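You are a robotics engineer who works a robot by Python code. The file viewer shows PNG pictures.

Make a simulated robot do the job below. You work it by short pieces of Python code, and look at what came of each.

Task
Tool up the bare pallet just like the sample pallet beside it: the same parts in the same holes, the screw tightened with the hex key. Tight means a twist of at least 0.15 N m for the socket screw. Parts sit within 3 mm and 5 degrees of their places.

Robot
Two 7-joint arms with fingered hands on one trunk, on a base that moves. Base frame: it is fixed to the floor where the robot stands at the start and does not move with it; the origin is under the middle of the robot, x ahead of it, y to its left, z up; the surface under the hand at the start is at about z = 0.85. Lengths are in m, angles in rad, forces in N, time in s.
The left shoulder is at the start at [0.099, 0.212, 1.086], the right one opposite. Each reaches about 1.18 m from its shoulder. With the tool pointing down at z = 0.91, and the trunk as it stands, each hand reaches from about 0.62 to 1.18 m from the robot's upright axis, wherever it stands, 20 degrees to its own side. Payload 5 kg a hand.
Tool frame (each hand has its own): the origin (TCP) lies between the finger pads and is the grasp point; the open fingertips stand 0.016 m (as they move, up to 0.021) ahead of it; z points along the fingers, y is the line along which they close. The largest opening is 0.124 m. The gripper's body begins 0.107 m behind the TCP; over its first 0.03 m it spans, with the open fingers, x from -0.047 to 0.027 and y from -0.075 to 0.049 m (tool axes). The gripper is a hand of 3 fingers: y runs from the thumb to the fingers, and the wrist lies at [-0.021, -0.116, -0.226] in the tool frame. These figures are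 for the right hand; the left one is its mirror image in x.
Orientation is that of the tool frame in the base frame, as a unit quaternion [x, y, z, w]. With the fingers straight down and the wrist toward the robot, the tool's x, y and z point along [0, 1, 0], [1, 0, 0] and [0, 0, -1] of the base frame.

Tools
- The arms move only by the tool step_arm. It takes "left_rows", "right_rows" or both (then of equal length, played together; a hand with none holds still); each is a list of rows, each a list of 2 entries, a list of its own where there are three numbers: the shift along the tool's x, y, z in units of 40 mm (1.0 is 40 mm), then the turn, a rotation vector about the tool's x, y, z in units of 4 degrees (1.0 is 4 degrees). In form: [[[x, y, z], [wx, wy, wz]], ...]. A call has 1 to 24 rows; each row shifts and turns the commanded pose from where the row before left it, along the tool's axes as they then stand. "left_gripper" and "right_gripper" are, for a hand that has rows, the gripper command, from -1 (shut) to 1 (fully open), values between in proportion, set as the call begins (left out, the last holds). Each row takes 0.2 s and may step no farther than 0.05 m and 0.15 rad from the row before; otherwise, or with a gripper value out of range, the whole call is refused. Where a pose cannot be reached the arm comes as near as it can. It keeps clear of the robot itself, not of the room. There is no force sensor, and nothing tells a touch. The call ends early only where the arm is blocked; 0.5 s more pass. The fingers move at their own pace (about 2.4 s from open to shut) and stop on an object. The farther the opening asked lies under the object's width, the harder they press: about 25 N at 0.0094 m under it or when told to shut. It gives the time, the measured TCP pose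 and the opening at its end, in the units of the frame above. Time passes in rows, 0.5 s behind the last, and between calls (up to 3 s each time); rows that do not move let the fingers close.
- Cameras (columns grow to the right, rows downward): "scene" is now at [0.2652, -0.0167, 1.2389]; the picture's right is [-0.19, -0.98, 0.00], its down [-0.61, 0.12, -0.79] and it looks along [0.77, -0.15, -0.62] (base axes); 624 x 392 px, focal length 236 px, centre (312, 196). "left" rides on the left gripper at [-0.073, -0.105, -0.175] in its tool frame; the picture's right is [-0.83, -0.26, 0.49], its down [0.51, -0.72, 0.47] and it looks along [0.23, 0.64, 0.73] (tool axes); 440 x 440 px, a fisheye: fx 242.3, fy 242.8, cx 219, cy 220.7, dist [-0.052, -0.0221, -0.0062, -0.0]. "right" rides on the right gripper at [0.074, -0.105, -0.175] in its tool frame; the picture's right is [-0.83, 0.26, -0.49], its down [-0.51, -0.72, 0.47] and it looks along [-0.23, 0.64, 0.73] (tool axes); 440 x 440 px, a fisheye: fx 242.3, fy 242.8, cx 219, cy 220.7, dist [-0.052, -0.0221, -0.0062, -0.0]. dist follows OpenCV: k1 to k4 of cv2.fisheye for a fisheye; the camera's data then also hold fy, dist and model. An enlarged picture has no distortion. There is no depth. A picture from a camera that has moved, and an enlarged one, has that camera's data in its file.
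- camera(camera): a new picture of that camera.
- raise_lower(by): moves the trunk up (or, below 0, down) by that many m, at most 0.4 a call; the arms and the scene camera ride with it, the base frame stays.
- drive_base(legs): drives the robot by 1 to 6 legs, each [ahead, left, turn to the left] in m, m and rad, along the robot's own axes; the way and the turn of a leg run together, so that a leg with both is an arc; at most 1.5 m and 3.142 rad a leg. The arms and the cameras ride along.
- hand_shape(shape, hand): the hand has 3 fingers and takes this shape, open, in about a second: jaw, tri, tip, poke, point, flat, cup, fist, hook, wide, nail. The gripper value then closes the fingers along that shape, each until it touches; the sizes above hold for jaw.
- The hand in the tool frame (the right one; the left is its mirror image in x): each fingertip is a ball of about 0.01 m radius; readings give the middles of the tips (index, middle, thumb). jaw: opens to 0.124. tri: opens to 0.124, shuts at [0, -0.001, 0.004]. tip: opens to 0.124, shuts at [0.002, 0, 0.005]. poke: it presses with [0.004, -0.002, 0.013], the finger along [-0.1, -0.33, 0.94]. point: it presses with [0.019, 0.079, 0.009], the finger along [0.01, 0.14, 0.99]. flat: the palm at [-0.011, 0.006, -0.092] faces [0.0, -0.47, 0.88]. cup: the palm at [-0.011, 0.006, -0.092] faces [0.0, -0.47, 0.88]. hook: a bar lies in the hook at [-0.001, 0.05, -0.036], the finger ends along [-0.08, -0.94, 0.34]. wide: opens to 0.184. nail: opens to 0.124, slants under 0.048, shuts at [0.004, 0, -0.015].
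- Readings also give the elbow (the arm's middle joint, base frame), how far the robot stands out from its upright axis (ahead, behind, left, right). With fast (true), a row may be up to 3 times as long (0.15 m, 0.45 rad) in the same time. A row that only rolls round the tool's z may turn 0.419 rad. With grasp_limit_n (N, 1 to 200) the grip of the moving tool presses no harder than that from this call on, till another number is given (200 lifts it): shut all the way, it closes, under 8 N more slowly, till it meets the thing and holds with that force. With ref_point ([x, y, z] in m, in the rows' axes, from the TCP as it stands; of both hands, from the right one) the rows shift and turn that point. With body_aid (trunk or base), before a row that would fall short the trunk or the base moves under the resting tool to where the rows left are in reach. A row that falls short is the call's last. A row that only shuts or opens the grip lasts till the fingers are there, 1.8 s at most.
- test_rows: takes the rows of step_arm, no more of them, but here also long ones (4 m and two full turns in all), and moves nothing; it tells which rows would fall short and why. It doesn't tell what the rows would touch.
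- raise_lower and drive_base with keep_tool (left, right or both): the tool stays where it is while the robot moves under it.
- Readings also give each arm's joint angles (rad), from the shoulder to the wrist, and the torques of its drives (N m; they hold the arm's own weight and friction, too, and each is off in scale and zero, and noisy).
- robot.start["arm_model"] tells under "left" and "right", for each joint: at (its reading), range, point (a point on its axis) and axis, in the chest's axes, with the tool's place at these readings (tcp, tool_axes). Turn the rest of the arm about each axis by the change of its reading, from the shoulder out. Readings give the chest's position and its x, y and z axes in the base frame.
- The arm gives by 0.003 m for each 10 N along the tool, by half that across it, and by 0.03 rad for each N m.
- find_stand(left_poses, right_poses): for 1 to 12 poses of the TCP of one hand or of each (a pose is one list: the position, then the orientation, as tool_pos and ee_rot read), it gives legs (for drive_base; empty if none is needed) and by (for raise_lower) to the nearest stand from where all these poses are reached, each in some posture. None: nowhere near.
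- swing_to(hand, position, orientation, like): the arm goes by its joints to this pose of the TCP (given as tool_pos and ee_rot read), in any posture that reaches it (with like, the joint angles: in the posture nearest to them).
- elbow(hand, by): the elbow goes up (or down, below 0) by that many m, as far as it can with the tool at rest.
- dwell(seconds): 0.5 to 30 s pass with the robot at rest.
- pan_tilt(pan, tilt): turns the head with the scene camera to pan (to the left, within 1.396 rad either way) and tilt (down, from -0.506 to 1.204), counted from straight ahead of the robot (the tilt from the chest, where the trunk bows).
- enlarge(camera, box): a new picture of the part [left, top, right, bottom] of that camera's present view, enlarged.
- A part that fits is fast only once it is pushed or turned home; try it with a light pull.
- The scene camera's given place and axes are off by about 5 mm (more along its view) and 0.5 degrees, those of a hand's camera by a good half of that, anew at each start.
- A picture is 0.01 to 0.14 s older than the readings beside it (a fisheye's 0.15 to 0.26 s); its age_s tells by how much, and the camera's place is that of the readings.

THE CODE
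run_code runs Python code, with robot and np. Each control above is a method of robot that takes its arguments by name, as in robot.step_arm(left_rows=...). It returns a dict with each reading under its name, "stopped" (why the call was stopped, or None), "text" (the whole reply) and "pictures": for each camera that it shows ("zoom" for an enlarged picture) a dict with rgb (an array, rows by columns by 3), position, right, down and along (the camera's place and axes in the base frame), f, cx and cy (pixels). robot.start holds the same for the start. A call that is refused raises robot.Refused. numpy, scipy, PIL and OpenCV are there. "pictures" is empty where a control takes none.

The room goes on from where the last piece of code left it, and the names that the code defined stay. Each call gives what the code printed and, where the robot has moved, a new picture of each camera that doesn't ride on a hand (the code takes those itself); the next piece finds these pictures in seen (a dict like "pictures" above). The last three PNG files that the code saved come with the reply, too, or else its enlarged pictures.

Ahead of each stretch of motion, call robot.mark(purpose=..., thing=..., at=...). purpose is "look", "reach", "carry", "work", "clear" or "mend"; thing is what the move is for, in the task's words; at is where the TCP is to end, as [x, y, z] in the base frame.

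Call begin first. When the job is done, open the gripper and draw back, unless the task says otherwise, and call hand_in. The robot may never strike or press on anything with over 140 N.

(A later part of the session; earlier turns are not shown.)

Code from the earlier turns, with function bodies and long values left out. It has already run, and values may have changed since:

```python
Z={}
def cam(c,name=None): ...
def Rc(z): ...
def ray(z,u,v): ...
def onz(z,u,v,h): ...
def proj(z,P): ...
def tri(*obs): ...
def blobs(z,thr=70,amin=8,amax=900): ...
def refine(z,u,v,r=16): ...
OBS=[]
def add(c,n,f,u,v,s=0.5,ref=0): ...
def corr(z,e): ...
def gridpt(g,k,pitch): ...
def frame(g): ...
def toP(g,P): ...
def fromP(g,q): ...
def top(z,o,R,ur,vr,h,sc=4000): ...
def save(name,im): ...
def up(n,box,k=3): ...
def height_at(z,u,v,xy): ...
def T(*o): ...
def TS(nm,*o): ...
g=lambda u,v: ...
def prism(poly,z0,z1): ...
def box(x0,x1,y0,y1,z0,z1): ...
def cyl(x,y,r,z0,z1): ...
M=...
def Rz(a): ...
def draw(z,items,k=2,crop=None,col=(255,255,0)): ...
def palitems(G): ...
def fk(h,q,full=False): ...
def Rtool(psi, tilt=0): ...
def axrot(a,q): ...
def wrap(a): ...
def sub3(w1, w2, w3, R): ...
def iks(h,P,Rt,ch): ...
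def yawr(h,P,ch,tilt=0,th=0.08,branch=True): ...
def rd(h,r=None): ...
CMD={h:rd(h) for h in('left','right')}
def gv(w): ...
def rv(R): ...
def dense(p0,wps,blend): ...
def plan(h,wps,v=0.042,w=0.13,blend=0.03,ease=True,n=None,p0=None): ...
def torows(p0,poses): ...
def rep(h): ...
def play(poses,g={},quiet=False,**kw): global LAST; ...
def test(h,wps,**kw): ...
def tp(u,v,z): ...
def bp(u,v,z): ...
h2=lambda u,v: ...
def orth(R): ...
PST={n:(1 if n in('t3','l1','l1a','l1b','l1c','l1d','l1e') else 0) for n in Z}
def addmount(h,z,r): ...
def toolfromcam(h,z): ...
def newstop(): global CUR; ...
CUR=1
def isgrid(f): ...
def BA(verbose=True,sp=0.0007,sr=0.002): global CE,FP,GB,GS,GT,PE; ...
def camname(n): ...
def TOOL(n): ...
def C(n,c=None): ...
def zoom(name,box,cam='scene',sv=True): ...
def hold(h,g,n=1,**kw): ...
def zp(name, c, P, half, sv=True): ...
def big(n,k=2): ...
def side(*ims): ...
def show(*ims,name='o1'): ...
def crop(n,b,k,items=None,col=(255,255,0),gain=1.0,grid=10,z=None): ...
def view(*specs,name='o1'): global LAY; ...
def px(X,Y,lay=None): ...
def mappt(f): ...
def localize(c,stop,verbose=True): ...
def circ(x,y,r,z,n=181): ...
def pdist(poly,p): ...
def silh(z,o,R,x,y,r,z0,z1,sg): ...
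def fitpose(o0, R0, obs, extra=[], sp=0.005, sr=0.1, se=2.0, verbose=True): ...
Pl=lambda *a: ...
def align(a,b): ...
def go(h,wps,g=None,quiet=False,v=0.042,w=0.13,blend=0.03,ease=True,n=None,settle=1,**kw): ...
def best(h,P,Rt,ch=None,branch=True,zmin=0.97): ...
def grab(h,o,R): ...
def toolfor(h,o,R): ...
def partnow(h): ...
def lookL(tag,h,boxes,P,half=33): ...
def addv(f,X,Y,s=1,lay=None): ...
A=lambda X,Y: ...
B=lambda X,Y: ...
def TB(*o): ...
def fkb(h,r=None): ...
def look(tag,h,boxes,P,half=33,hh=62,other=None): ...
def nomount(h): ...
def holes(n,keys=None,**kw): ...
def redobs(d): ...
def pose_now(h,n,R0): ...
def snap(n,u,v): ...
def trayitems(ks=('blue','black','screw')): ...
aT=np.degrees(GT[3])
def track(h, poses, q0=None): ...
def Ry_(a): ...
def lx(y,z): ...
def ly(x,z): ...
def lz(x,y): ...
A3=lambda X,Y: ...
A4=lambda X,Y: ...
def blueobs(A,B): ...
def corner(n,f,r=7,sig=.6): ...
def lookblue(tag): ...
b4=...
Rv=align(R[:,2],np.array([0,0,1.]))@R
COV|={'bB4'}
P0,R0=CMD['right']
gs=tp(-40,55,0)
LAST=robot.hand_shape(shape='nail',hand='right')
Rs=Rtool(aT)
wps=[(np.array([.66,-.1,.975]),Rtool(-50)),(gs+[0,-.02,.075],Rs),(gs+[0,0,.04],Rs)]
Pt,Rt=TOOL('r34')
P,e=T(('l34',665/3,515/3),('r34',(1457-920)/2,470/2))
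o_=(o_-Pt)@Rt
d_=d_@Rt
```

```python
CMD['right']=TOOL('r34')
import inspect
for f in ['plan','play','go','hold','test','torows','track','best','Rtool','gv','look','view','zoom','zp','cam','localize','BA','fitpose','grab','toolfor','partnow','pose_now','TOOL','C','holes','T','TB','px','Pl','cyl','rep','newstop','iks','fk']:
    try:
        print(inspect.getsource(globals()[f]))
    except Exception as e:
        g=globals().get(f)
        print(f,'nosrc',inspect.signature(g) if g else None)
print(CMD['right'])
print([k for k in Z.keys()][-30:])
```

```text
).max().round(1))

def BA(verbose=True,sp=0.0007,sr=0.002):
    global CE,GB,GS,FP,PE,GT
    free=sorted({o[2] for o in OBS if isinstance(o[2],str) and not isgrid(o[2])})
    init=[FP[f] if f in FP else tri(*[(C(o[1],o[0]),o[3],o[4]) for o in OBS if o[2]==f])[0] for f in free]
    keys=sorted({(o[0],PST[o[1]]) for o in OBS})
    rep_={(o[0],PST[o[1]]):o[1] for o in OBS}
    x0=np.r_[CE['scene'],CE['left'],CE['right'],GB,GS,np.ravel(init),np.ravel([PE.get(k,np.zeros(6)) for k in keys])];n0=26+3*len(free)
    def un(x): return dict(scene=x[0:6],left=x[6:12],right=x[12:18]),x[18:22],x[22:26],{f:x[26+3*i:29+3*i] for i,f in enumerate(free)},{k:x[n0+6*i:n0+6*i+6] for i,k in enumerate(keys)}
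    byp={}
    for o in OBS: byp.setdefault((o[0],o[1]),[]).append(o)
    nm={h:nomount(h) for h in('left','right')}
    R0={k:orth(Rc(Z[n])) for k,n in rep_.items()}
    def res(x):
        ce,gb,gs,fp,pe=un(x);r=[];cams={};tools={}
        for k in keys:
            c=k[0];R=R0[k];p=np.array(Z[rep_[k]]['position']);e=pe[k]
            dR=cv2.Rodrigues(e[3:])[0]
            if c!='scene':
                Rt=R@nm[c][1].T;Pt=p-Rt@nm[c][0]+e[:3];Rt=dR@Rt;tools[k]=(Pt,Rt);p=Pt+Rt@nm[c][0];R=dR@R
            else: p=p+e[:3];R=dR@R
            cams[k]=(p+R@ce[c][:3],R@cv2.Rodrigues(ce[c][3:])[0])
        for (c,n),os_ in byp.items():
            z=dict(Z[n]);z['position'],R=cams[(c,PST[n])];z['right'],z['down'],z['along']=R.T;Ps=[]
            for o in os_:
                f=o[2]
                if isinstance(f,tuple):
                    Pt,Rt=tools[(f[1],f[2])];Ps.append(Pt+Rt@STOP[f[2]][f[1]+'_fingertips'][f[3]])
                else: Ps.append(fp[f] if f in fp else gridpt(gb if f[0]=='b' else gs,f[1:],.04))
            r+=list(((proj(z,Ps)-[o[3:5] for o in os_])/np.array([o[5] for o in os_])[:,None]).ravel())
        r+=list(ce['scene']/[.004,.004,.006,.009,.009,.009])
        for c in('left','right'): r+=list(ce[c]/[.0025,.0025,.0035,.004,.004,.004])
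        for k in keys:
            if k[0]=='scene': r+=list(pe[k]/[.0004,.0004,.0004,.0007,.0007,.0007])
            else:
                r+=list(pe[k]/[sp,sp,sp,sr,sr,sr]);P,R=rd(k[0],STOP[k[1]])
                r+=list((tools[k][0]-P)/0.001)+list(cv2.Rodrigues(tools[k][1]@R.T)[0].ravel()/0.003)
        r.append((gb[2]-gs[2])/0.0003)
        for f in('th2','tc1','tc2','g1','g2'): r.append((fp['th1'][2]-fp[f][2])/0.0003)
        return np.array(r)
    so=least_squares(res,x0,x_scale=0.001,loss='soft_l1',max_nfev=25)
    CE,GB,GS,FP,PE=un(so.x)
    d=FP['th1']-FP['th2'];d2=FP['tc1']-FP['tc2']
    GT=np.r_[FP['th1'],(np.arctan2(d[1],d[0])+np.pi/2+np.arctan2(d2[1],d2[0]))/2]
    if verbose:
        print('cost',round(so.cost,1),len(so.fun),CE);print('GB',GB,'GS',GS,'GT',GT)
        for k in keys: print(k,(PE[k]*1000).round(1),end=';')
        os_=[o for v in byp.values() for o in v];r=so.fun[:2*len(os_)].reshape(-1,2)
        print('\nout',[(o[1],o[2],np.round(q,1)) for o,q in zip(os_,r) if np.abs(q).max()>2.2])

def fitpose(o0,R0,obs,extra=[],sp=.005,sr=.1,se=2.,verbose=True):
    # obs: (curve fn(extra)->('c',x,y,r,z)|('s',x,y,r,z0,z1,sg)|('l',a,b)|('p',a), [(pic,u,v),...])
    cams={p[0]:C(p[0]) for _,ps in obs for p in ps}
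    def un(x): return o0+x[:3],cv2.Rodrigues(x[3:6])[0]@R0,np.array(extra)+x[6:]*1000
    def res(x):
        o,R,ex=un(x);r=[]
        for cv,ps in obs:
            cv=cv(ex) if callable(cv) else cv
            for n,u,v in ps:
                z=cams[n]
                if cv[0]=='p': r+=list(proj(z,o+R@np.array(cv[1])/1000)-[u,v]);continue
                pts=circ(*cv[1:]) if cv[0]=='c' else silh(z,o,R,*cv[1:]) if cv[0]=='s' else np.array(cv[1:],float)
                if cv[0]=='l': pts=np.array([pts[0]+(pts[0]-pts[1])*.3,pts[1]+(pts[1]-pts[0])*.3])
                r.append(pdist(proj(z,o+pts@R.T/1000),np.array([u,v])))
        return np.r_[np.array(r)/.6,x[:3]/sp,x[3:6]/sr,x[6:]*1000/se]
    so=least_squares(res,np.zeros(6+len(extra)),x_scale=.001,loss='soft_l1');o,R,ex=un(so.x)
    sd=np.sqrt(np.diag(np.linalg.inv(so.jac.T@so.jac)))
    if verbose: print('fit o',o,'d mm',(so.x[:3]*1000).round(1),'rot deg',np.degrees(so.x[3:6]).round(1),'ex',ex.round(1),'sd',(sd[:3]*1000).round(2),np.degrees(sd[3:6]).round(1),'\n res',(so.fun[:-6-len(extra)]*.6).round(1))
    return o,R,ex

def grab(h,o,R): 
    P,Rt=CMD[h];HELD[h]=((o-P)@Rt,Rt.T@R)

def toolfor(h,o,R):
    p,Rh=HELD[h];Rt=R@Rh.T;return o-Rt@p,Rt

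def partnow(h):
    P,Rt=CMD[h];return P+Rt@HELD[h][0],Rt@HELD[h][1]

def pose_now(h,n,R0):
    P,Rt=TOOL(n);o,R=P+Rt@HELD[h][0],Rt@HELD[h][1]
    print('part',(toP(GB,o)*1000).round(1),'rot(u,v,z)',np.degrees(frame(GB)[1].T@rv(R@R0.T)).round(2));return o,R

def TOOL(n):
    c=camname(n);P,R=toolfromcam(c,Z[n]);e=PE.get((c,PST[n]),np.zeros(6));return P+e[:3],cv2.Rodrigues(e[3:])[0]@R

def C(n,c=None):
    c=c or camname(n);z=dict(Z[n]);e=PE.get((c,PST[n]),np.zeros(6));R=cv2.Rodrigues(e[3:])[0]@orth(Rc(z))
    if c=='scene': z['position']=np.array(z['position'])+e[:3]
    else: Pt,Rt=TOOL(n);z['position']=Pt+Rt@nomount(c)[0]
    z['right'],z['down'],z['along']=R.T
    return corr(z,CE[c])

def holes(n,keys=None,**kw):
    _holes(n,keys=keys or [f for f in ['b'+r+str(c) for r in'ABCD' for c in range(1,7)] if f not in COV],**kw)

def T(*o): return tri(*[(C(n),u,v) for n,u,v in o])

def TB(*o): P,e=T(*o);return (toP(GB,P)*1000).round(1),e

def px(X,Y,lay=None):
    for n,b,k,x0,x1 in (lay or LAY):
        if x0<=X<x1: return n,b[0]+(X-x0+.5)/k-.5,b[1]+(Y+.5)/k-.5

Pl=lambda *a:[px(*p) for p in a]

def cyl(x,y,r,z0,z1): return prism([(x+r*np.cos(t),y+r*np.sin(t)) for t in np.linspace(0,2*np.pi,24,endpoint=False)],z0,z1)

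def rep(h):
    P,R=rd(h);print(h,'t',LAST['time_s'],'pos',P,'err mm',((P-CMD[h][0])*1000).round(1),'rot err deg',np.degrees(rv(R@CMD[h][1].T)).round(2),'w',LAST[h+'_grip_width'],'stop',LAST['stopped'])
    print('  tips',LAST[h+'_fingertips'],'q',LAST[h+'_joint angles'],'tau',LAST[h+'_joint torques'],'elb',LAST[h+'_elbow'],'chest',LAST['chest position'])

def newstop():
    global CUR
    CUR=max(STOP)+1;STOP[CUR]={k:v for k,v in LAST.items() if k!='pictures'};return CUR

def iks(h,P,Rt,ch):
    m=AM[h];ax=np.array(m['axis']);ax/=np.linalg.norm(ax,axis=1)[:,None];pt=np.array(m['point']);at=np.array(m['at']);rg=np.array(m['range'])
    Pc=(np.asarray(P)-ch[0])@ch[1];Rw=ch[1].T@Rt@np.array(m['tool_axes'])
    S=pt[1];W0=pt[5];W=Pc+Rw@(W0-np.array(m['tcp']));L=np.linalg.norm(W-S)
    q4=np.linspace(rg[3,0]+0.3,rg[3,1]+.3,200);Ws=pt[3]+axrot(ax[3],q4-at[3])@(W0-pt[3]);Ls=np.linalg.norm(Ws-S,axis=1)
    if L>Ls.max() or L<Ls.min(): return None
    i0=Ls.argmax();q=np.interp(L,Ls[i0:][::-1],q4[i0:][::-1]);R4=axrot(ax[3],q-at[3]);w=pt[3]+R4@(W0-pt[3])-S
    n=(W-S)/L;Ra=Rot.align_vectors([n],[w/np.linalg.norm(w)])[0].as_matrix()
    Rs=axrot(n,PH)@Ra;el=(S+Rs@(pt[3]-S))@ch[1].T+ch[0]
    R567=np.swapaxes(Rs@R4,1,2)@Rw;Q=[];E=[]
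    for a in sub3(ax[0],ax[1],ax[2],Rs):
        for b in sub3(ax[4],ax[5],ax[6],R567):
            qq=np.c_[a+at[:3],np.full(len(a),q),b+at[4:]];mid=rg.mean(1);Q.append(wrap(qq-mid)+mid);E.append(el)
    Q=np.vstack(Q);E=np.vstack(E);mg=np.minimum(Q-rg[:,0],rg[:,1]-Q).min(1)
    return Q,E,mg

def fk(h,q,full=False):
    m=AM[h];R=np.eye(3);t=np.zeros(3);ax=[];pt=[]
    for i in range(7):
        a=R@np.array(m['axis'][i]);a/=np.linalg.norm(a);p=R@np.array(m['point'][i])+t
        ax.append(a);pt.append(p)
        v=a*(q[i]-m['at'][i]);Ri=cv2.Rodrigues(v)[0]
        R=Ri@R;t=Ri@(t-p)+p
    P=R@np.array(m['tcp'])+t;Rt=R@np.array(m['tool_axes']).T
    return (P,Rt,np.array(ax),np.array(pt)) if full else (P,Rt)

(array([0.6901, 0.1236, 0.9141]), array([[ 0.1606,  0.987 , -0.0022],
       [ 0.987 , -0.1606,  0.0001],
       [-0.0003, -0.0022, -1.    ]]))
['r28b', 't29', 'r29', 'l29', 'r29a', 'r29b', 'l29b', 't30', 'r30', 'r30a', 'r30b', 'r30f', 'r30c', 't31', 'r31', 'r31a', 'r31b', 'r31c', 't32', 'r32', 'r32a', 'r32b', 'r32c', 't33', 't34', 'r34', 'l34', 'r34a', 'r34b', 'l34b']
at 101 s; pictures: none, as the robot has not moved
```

```python
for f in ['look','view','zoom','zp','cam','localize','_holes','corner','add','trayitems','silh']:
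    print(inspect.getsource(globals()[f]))
print(M.keys(), COV)
view(('r34',(0,0,440,440),2),('t34',(0,0,624,392),1.6),name='o1')
```

```text
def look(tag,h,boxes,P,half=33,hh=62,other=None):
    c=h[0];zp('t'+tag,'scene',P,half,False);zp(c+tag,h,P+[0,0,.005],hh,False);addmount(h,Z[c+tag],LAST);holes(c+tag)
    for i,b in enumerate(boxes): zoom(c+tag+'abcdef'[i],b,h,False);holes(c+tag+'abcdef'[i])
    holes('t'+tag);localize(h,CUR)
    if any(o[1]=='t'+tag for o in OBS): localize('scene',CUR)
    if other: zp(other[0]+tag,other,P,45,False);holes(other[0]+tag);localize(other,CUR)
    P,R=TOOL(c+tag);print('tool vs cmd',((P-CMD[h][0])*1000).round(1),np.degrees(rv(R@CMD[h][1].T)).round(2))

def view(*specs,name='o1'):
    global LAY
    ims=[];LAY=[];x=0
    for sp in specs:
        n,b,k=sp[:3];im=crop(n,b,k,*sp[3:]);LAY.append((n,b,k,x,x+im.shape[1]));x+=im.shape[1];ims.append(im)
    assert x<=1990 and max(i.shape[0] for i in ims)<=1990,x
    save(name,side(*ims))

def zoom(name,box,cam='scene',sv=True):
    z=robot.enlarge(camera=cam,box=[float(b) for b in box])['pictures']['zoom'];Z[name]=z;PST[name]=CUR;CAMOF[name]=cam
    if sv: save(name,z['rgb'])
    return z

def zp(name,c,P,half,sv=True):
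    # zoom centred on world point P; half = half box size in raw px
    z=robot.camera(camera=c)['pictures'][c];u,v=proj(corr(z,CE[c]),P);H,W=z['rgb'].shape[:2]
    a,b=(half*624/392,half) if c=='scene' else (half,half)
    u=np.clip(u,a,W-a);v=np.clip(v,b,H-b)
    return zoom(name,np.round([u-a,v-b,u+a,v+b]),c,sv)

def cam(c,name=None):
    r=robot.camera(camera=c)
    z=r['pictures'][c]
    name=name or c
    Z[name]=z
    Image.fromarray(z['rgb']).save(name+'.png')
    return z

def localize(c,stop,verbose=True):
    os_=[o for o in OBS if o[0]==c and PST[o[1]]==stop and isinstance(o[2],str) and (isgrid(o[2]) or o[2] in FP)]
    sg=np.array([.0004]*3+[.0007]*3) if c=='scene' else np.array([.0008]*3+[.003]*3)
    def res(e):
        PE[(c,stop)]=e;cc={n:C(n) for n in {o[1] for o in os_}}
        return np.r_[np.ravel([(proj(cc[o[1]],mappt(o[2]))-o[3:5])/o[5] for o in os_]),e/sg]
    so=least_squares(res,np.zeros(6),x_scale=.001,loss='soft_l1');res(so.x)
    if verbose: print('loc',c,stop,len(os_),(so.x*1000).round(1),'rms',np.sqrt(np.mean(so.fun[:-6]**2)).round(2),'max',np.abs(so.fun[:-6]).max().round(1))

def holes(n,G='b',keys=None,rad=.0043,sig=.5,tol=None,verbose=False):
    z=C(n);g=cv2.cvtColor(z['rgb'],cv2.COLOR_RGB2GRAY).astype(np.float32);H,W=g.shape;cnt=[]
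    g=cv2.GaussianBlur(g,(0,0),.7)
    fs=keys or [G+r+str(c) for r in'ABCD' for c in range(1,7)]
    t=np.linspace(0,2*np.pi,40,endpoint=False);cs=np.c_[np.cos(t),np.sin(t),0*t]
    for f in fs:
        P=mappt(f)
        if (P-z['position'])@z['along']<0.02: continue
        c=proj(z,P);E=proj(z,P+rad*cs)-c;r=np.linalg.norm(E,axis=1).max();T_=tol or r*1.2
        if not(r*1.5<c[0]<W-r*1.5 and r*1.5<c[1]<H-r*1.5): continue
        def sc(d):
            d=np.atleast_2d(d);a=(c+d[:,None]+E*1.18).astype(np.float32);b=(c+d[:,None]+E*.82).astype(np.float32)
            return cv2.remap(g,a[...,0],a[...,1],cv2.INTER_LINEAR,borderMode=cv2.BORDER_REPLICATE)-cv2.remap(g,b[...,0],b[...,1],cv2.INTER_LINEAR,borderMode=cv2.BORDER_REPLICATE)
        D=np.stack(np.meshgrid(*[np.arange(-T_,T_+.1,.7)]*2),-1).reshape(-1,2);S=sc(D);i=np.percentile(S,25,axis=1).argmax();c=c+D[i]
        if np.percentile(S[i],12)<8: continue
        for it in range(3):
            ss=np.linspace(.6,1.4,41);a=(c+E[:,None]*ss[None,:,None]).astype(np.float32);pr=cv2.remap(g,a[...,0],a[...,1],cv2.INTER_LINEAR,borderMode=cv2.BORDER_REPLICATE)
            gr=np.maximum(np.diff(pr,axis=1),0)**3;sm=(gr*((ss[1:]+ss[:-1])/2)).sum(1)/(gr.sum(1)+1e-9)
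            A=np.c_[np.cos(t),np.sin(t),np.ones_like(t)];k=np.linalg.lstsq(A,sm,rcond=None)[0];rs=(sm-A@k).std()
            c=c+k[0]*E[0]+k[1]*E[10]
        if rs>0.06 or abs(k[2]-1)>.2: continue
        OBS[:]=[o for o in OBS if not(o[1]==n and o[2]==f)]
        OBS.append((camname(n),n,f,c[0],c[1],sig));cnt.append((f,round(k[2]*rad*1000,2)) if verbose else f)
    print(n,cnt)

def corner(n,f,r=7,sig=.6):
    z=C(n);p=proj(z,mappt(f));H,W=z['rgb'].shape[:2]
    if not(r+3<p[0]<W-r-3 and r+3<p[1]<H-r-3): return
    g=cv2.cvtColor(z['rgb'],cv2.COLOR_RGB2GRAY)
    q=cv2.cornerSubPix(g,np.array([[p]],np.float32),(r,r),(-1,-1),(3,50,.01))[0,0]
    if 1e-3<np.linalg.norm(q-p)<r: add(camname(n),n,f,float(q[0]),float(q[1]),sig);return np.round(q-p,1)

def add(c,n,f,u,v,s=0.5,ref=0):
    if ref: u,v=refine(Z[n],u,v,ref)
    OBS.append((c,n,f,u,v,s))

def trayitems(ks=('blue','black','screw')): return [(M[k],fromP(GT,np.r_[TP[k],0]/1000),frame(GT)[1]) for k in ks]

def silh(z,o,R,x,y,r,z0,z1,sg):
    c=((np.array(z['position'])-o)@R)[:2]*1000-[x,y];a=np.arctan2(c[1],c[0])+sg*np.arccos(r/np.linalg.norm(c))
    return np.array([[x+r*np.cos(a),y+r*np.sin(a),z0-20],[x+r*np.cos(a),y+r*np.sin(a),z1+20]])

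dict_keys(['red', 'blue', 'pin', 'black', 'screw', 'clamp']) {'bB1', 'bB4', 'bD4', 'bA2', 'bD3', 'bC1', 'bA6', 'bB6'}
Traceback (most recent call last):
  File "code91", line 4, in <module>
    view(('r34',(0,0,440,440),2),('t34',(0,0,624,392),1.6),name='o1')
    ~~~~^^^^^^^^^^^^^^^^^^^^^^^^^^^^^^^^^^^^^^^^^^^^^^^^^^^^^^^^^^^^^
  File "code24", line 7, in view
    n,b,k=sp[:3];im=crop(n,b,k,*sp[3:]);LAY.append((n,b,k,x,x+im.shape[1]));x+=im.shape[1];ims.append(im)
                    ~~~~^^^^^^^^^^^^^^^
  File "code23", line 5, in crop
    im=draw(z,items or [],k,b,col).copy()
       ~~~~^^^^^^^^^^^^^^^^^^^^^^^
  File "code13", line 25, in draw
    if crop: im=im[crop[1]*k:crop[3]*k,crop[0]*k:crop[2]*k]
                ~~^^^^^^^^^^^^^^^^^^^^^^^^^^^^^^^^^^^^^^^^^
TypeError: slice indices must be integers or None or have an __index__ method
at 101 s; pictures: none, as the robot has not moved
```

```python
zp('r34s','right',tp(-40,55,10),62,False)
print(Z['r34s']['rgb'].shape,Z['t34']['rgb'].shape,Z['r34']['rgb'].shape)
cam('scene','t34f');PST['t34f']=CUR;cam('right','r34f');PST['r34f']=CUR
view(('r34s',(0,0,440,440),2),('r34f',(0,0,440,440),2),name='o1')
view(('t34f',(0,0,624,392),3),name='o2')
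print(M['screw'][:3] if isinstance(M['screw'],list) else M['screw'].shape)
```

```text
(440, 440, 3) (392, 624, 3) (440, 440, 3)
[((np.float64(6.5), np.float64(0.0), 0), (np.float64(6.278517870878944), np.float64(1.6823237931663848), 0)), ((np.float64(6.5), np.float64(0.0), 8), (np.float64(6.278517870878944), np.float64(1.6823237931663848), 8)), ((np.float64(6.278517870878944), np.float64(1.6823237931663848), 0), (np.float64(5.629165124598852), np.float64(3.2499999999999996), 0))]
at 101 s; pictures: r34f.png, o1.png, o2.png
```

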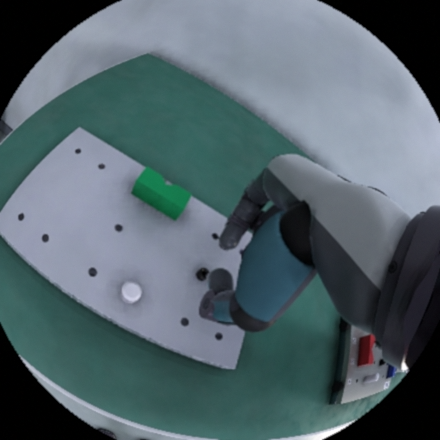

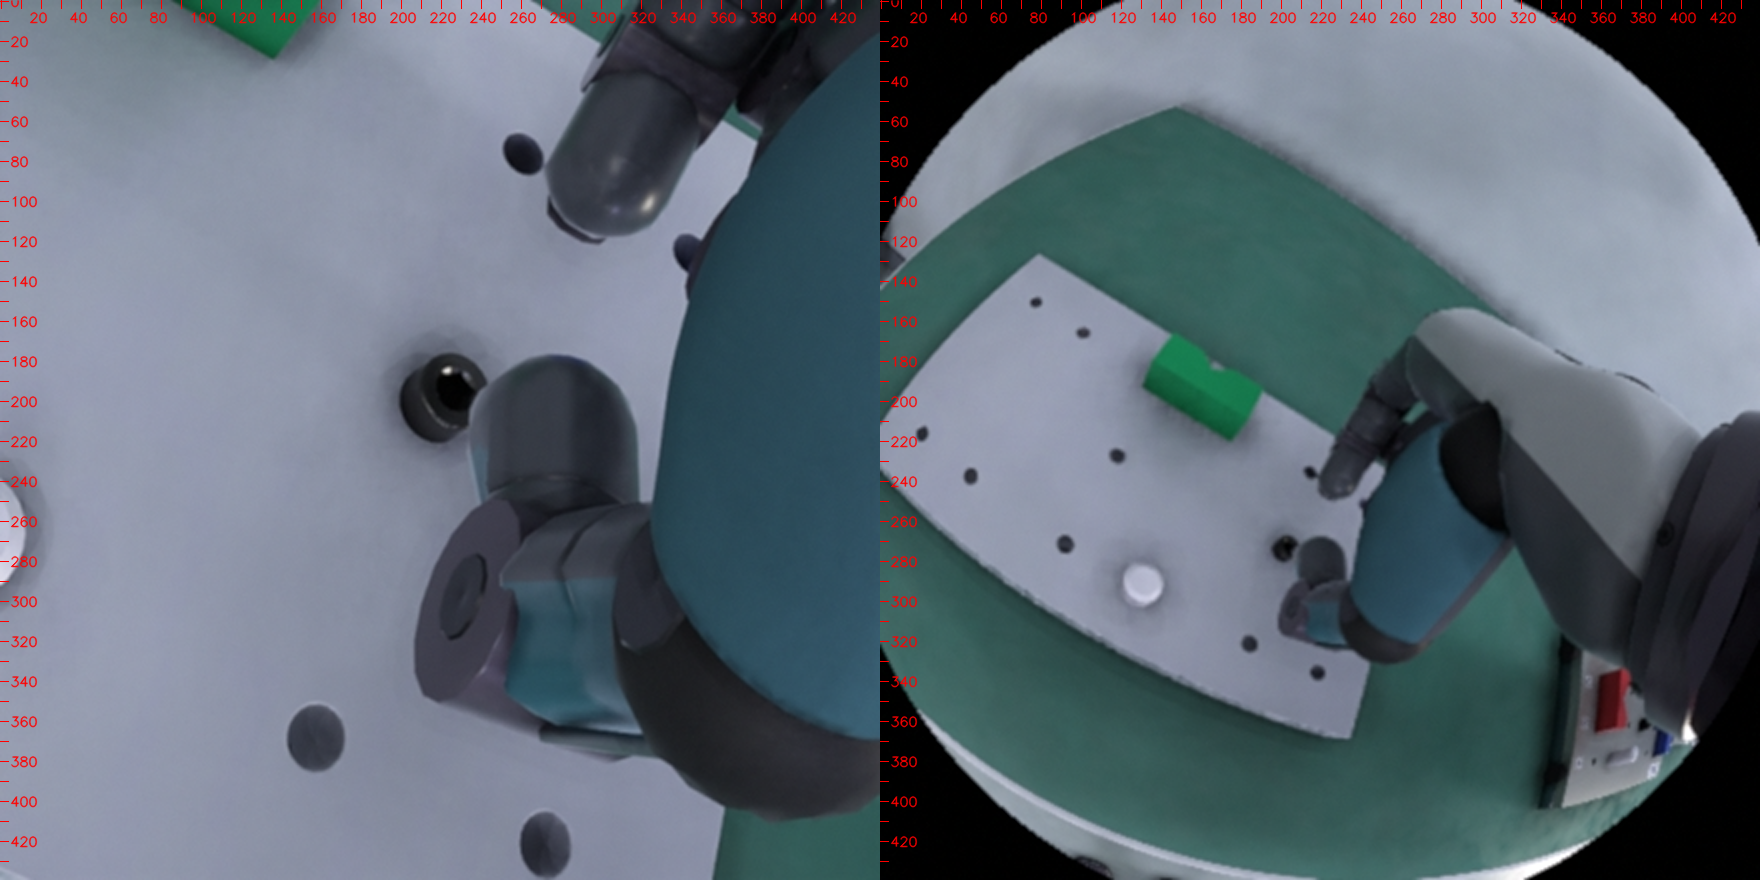

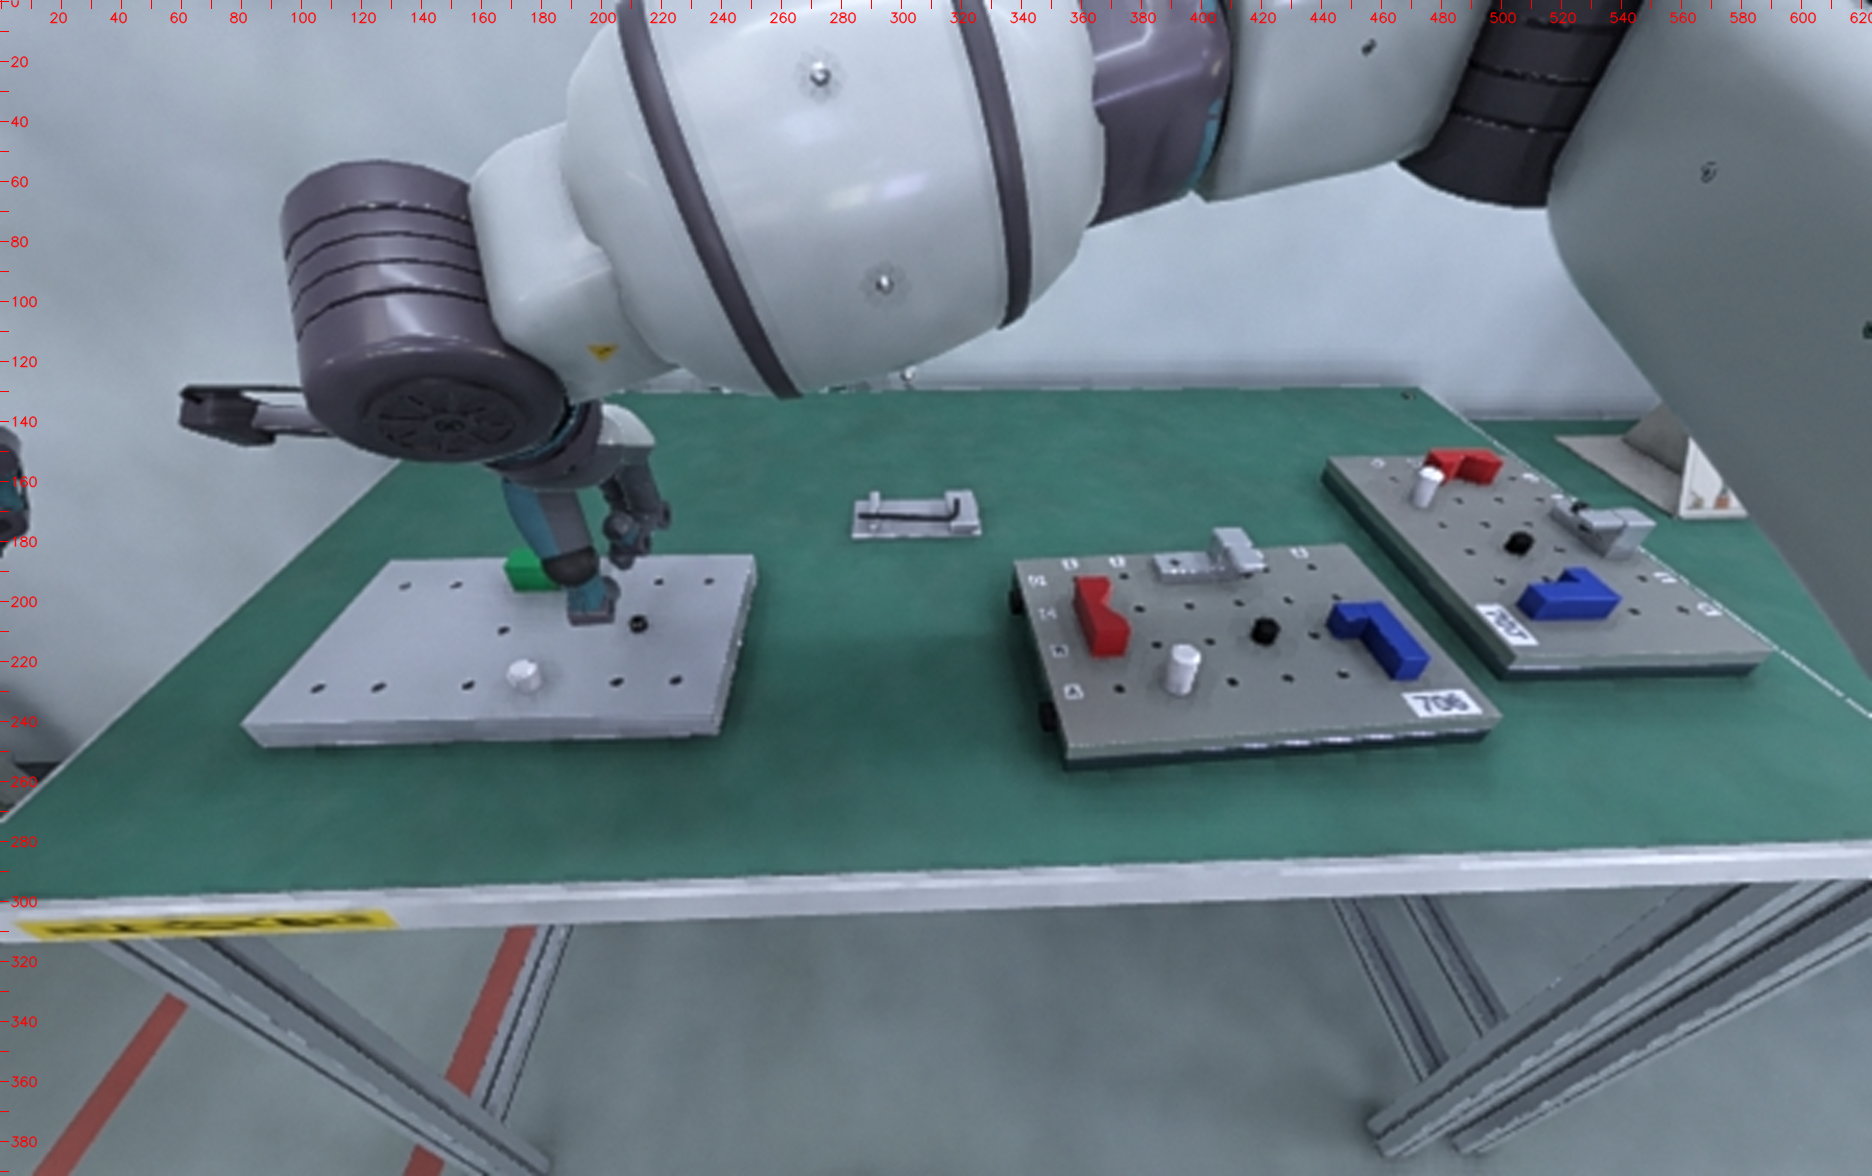

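```python
P,R=CMD['right']
zp('t34n','scene',P+[0,0,.0],33,False);zp('l34n','left',P,37,False);zp('r34n','right',P+[0,0,.01],37,False)
view(('t34n',(120,0,520,392),3,None,(255,255,0),1.4),name='o1')
view(('l34n',(0,0,440,440),2,None,(255,255,0),1.5),('r34n',(0,0,440,440),2,None,(255,255,0),1.5),name='o2')
print(LAST['right_fingertips'],LAST['right_grip_width'])
```

```text
[[0.0053, 0.0223, -0.0137], [-0.013, -0.0047, -0.0574], [0.0034, -0.0214, -0.0169]] 0.0237
at 101 s; pictures: o1.png, o2.png
```

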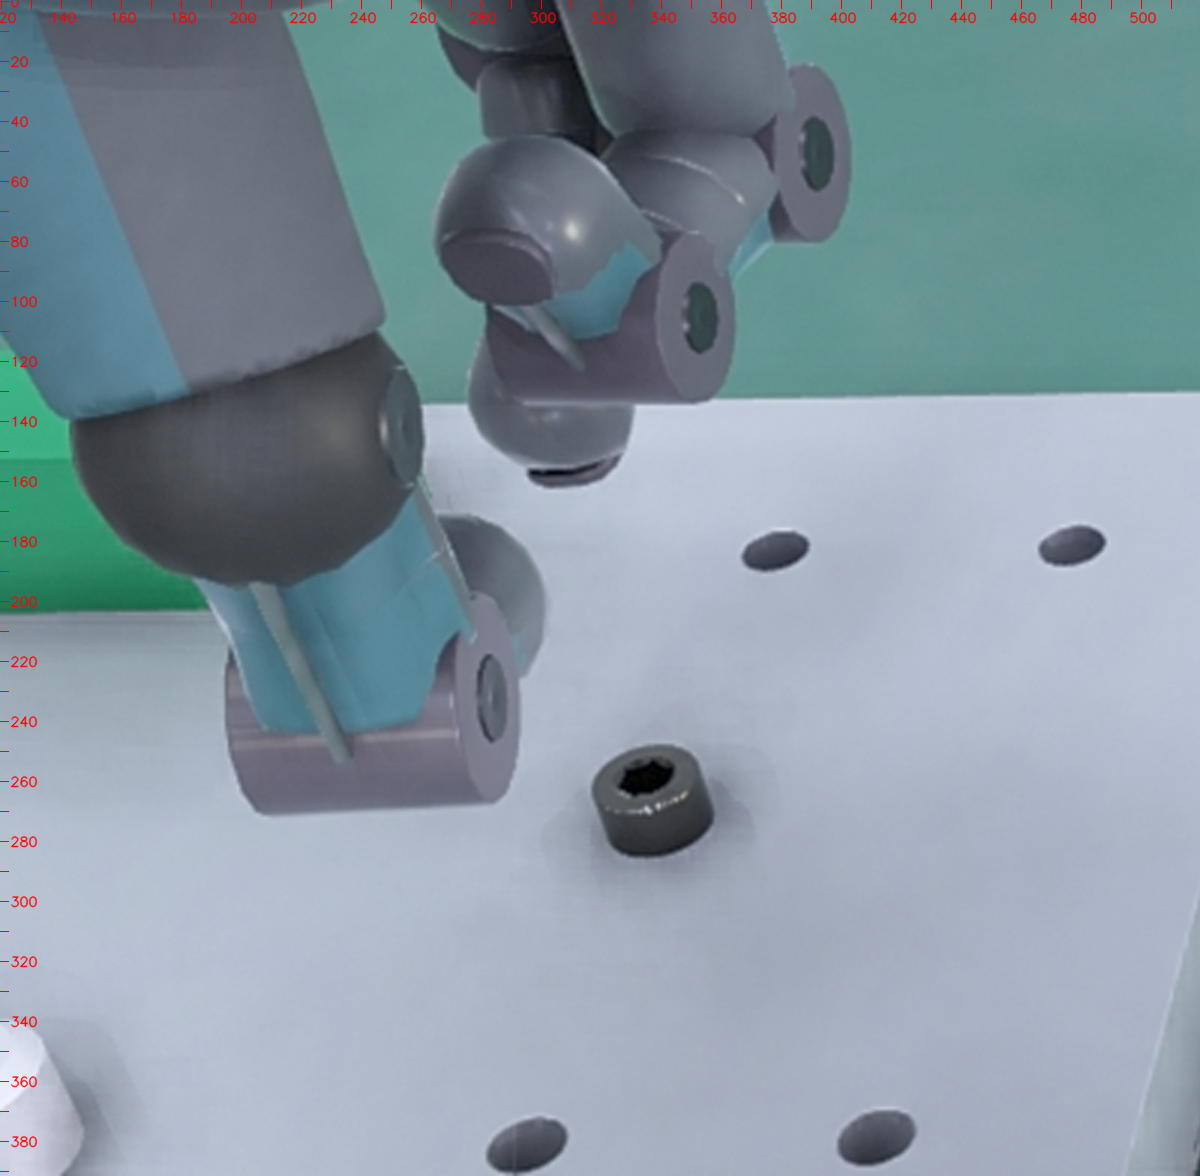

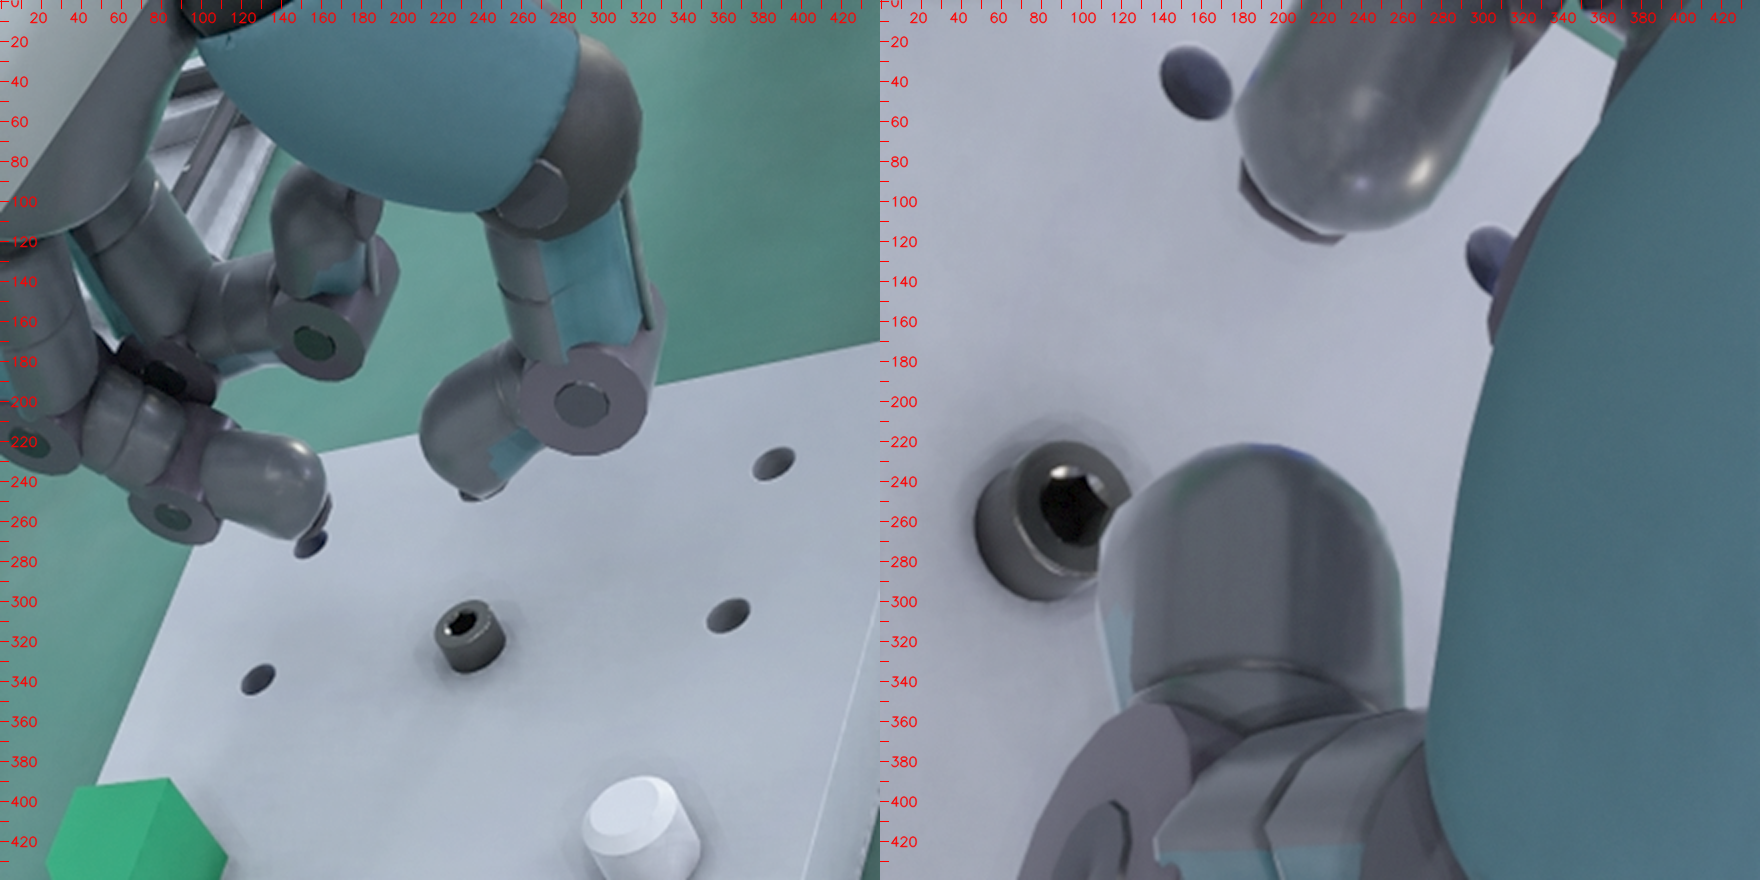

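```python
it=trayitems(('screw',))
view(('t34n',(290,220,380,310),6,it),('r34n',(30,200,150,320),5,it,(255,255,0),1.5),('l34n',(190,275,280,365),6,it,(255,255,0),1.5),name='o1')
P,R=CMD['right'];print('screw in tool',((gs-P)@R*1000).round(1))
```

```text
screw in tool [ 1.   4.3 40.9]
at 101 s; pictures: o1.png
```

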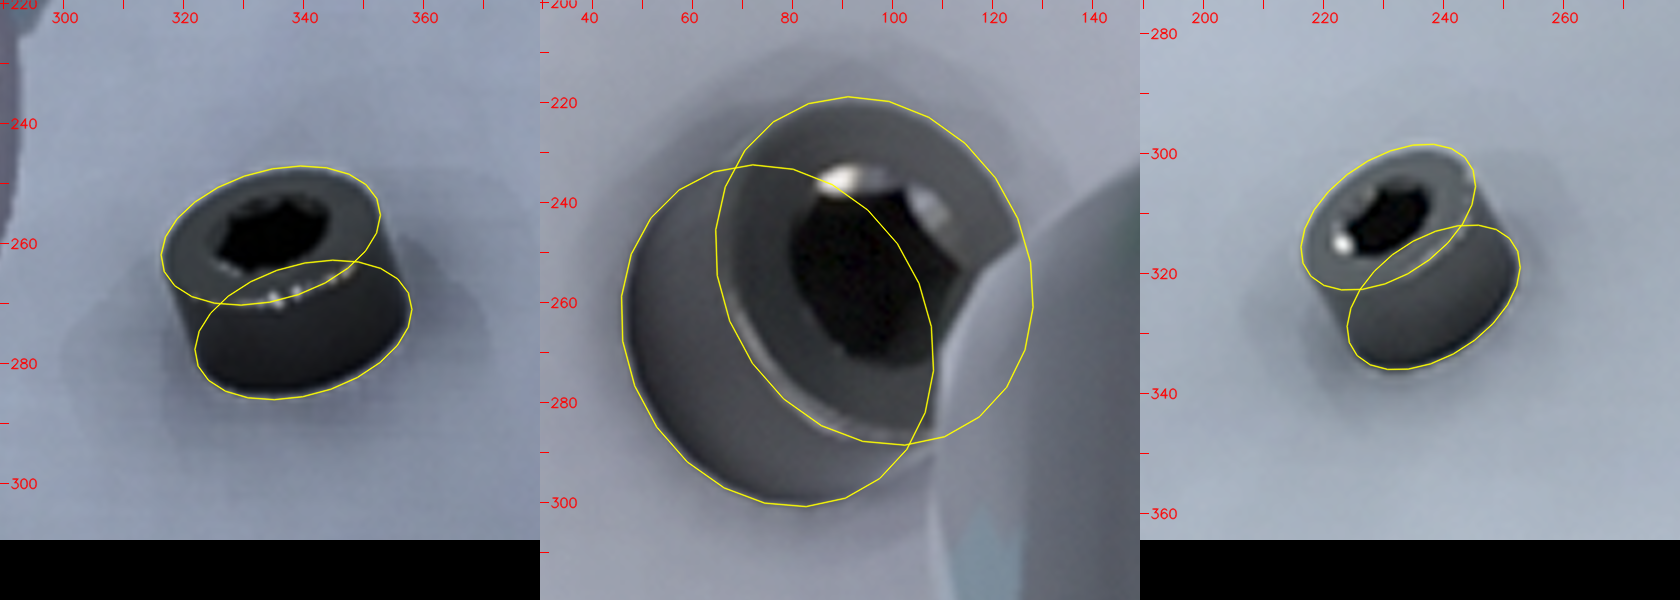

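```python
Pg=gs-Rs@[.0044,.0005,0]+[0,0,-.002]
robot.mark(purpose='reach',thing='socket screw',at=Pg.tolist())
go('right',[(Pg+[0,0,.022],Rs),(Pg,Rs)],v=.014,blend=.008,settle=2)
def tlook(tag,P):
    zp('t'+tag,'scene',P,33,False);zp('l'+tag,'left',P,37,False);zp('r'+tag,'right',P,62,False);zp('r'+tag+'n','right',P,37,False)
    zoom('r'+tag+'a',(10,120,260,370),'right',False)
    K=['th1','th2','th3','th6','th7','th8']
    for n in('r'+tag,'r'+tag+'a','l'+tag,'t'+tag): holes(n,keys=K)
    for c in('right','left','scene'):
        if any(o[0]==c and PST[o[1]]==CUR for o in OBS): localize(c,CUR)
    P,R=TOOL('r'+tag);print('tool vs cmd',((P-CMD['right'][0])*1000).round(1),np.degrees(rv(R@CMD['right'][1].T)).round(2))
    print('screw in tool',((gs-P)@R*1000).round(1))
tlook('35',gs+[0,0,.008])
view(('t35',(170,40,450,340),3,it,(255,255,0),1.4),('l35',(60,60,380,360),3,it,(255,255,0),1.5),name='o1')
view(('r35n',(0,0,440,440),2,it,(255,255,0),1.5),('r35a',(0,0,440,440),2),name='o2')
```

```text
right t 102.8 pos [0.696  0.1192 0.8713] err mm [ 2.7 -0.4  0.2] rot err deg [-0.07  0.09  0.05] w 0.0237 stop None
  tips [[0.0053, 0.0223, -0.0137], [-0.013, -0.0047, -0.0574], [0.0034, -0.0214, -0.0169]] q [2.524, 0.271, -1.876, 1.937, -1.99, 1.429, -1.25] tau [37.92, 1.96, 15.73, -2.76, -1.2, 0.26, 0.1] elb [0.5508, -0.3063, 1.2223] chest [0.0828, -0.0004, 1.0955]
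r35 []
r35a ['th1', 'th2', 'th3']
l35 ['th1', 'th8']
t35 ['th1', 'th3', 'th7', 'th8']
loc right 39 3 [-1.3  0.7 -1.1 -0.5 -0.2  0.7] rms 0.36 max 0.6
loc left 39 2 [-0.1 -0.1  0.1 -0.9  0.1 -0.7] rms 0.2 max 0.2
loc scene 39 4 [ 0.  -0.   0.   0.   0.  -0.1] rms 0.28 max 0.6
tool vs cmd [ 1.3 -0.   0.2] [-0.06  0.04 -0.11]
screw in tool [ 4.2 -0.8 -1.9]
at 103 s; pictures: scene, o1.png, o2.png
```

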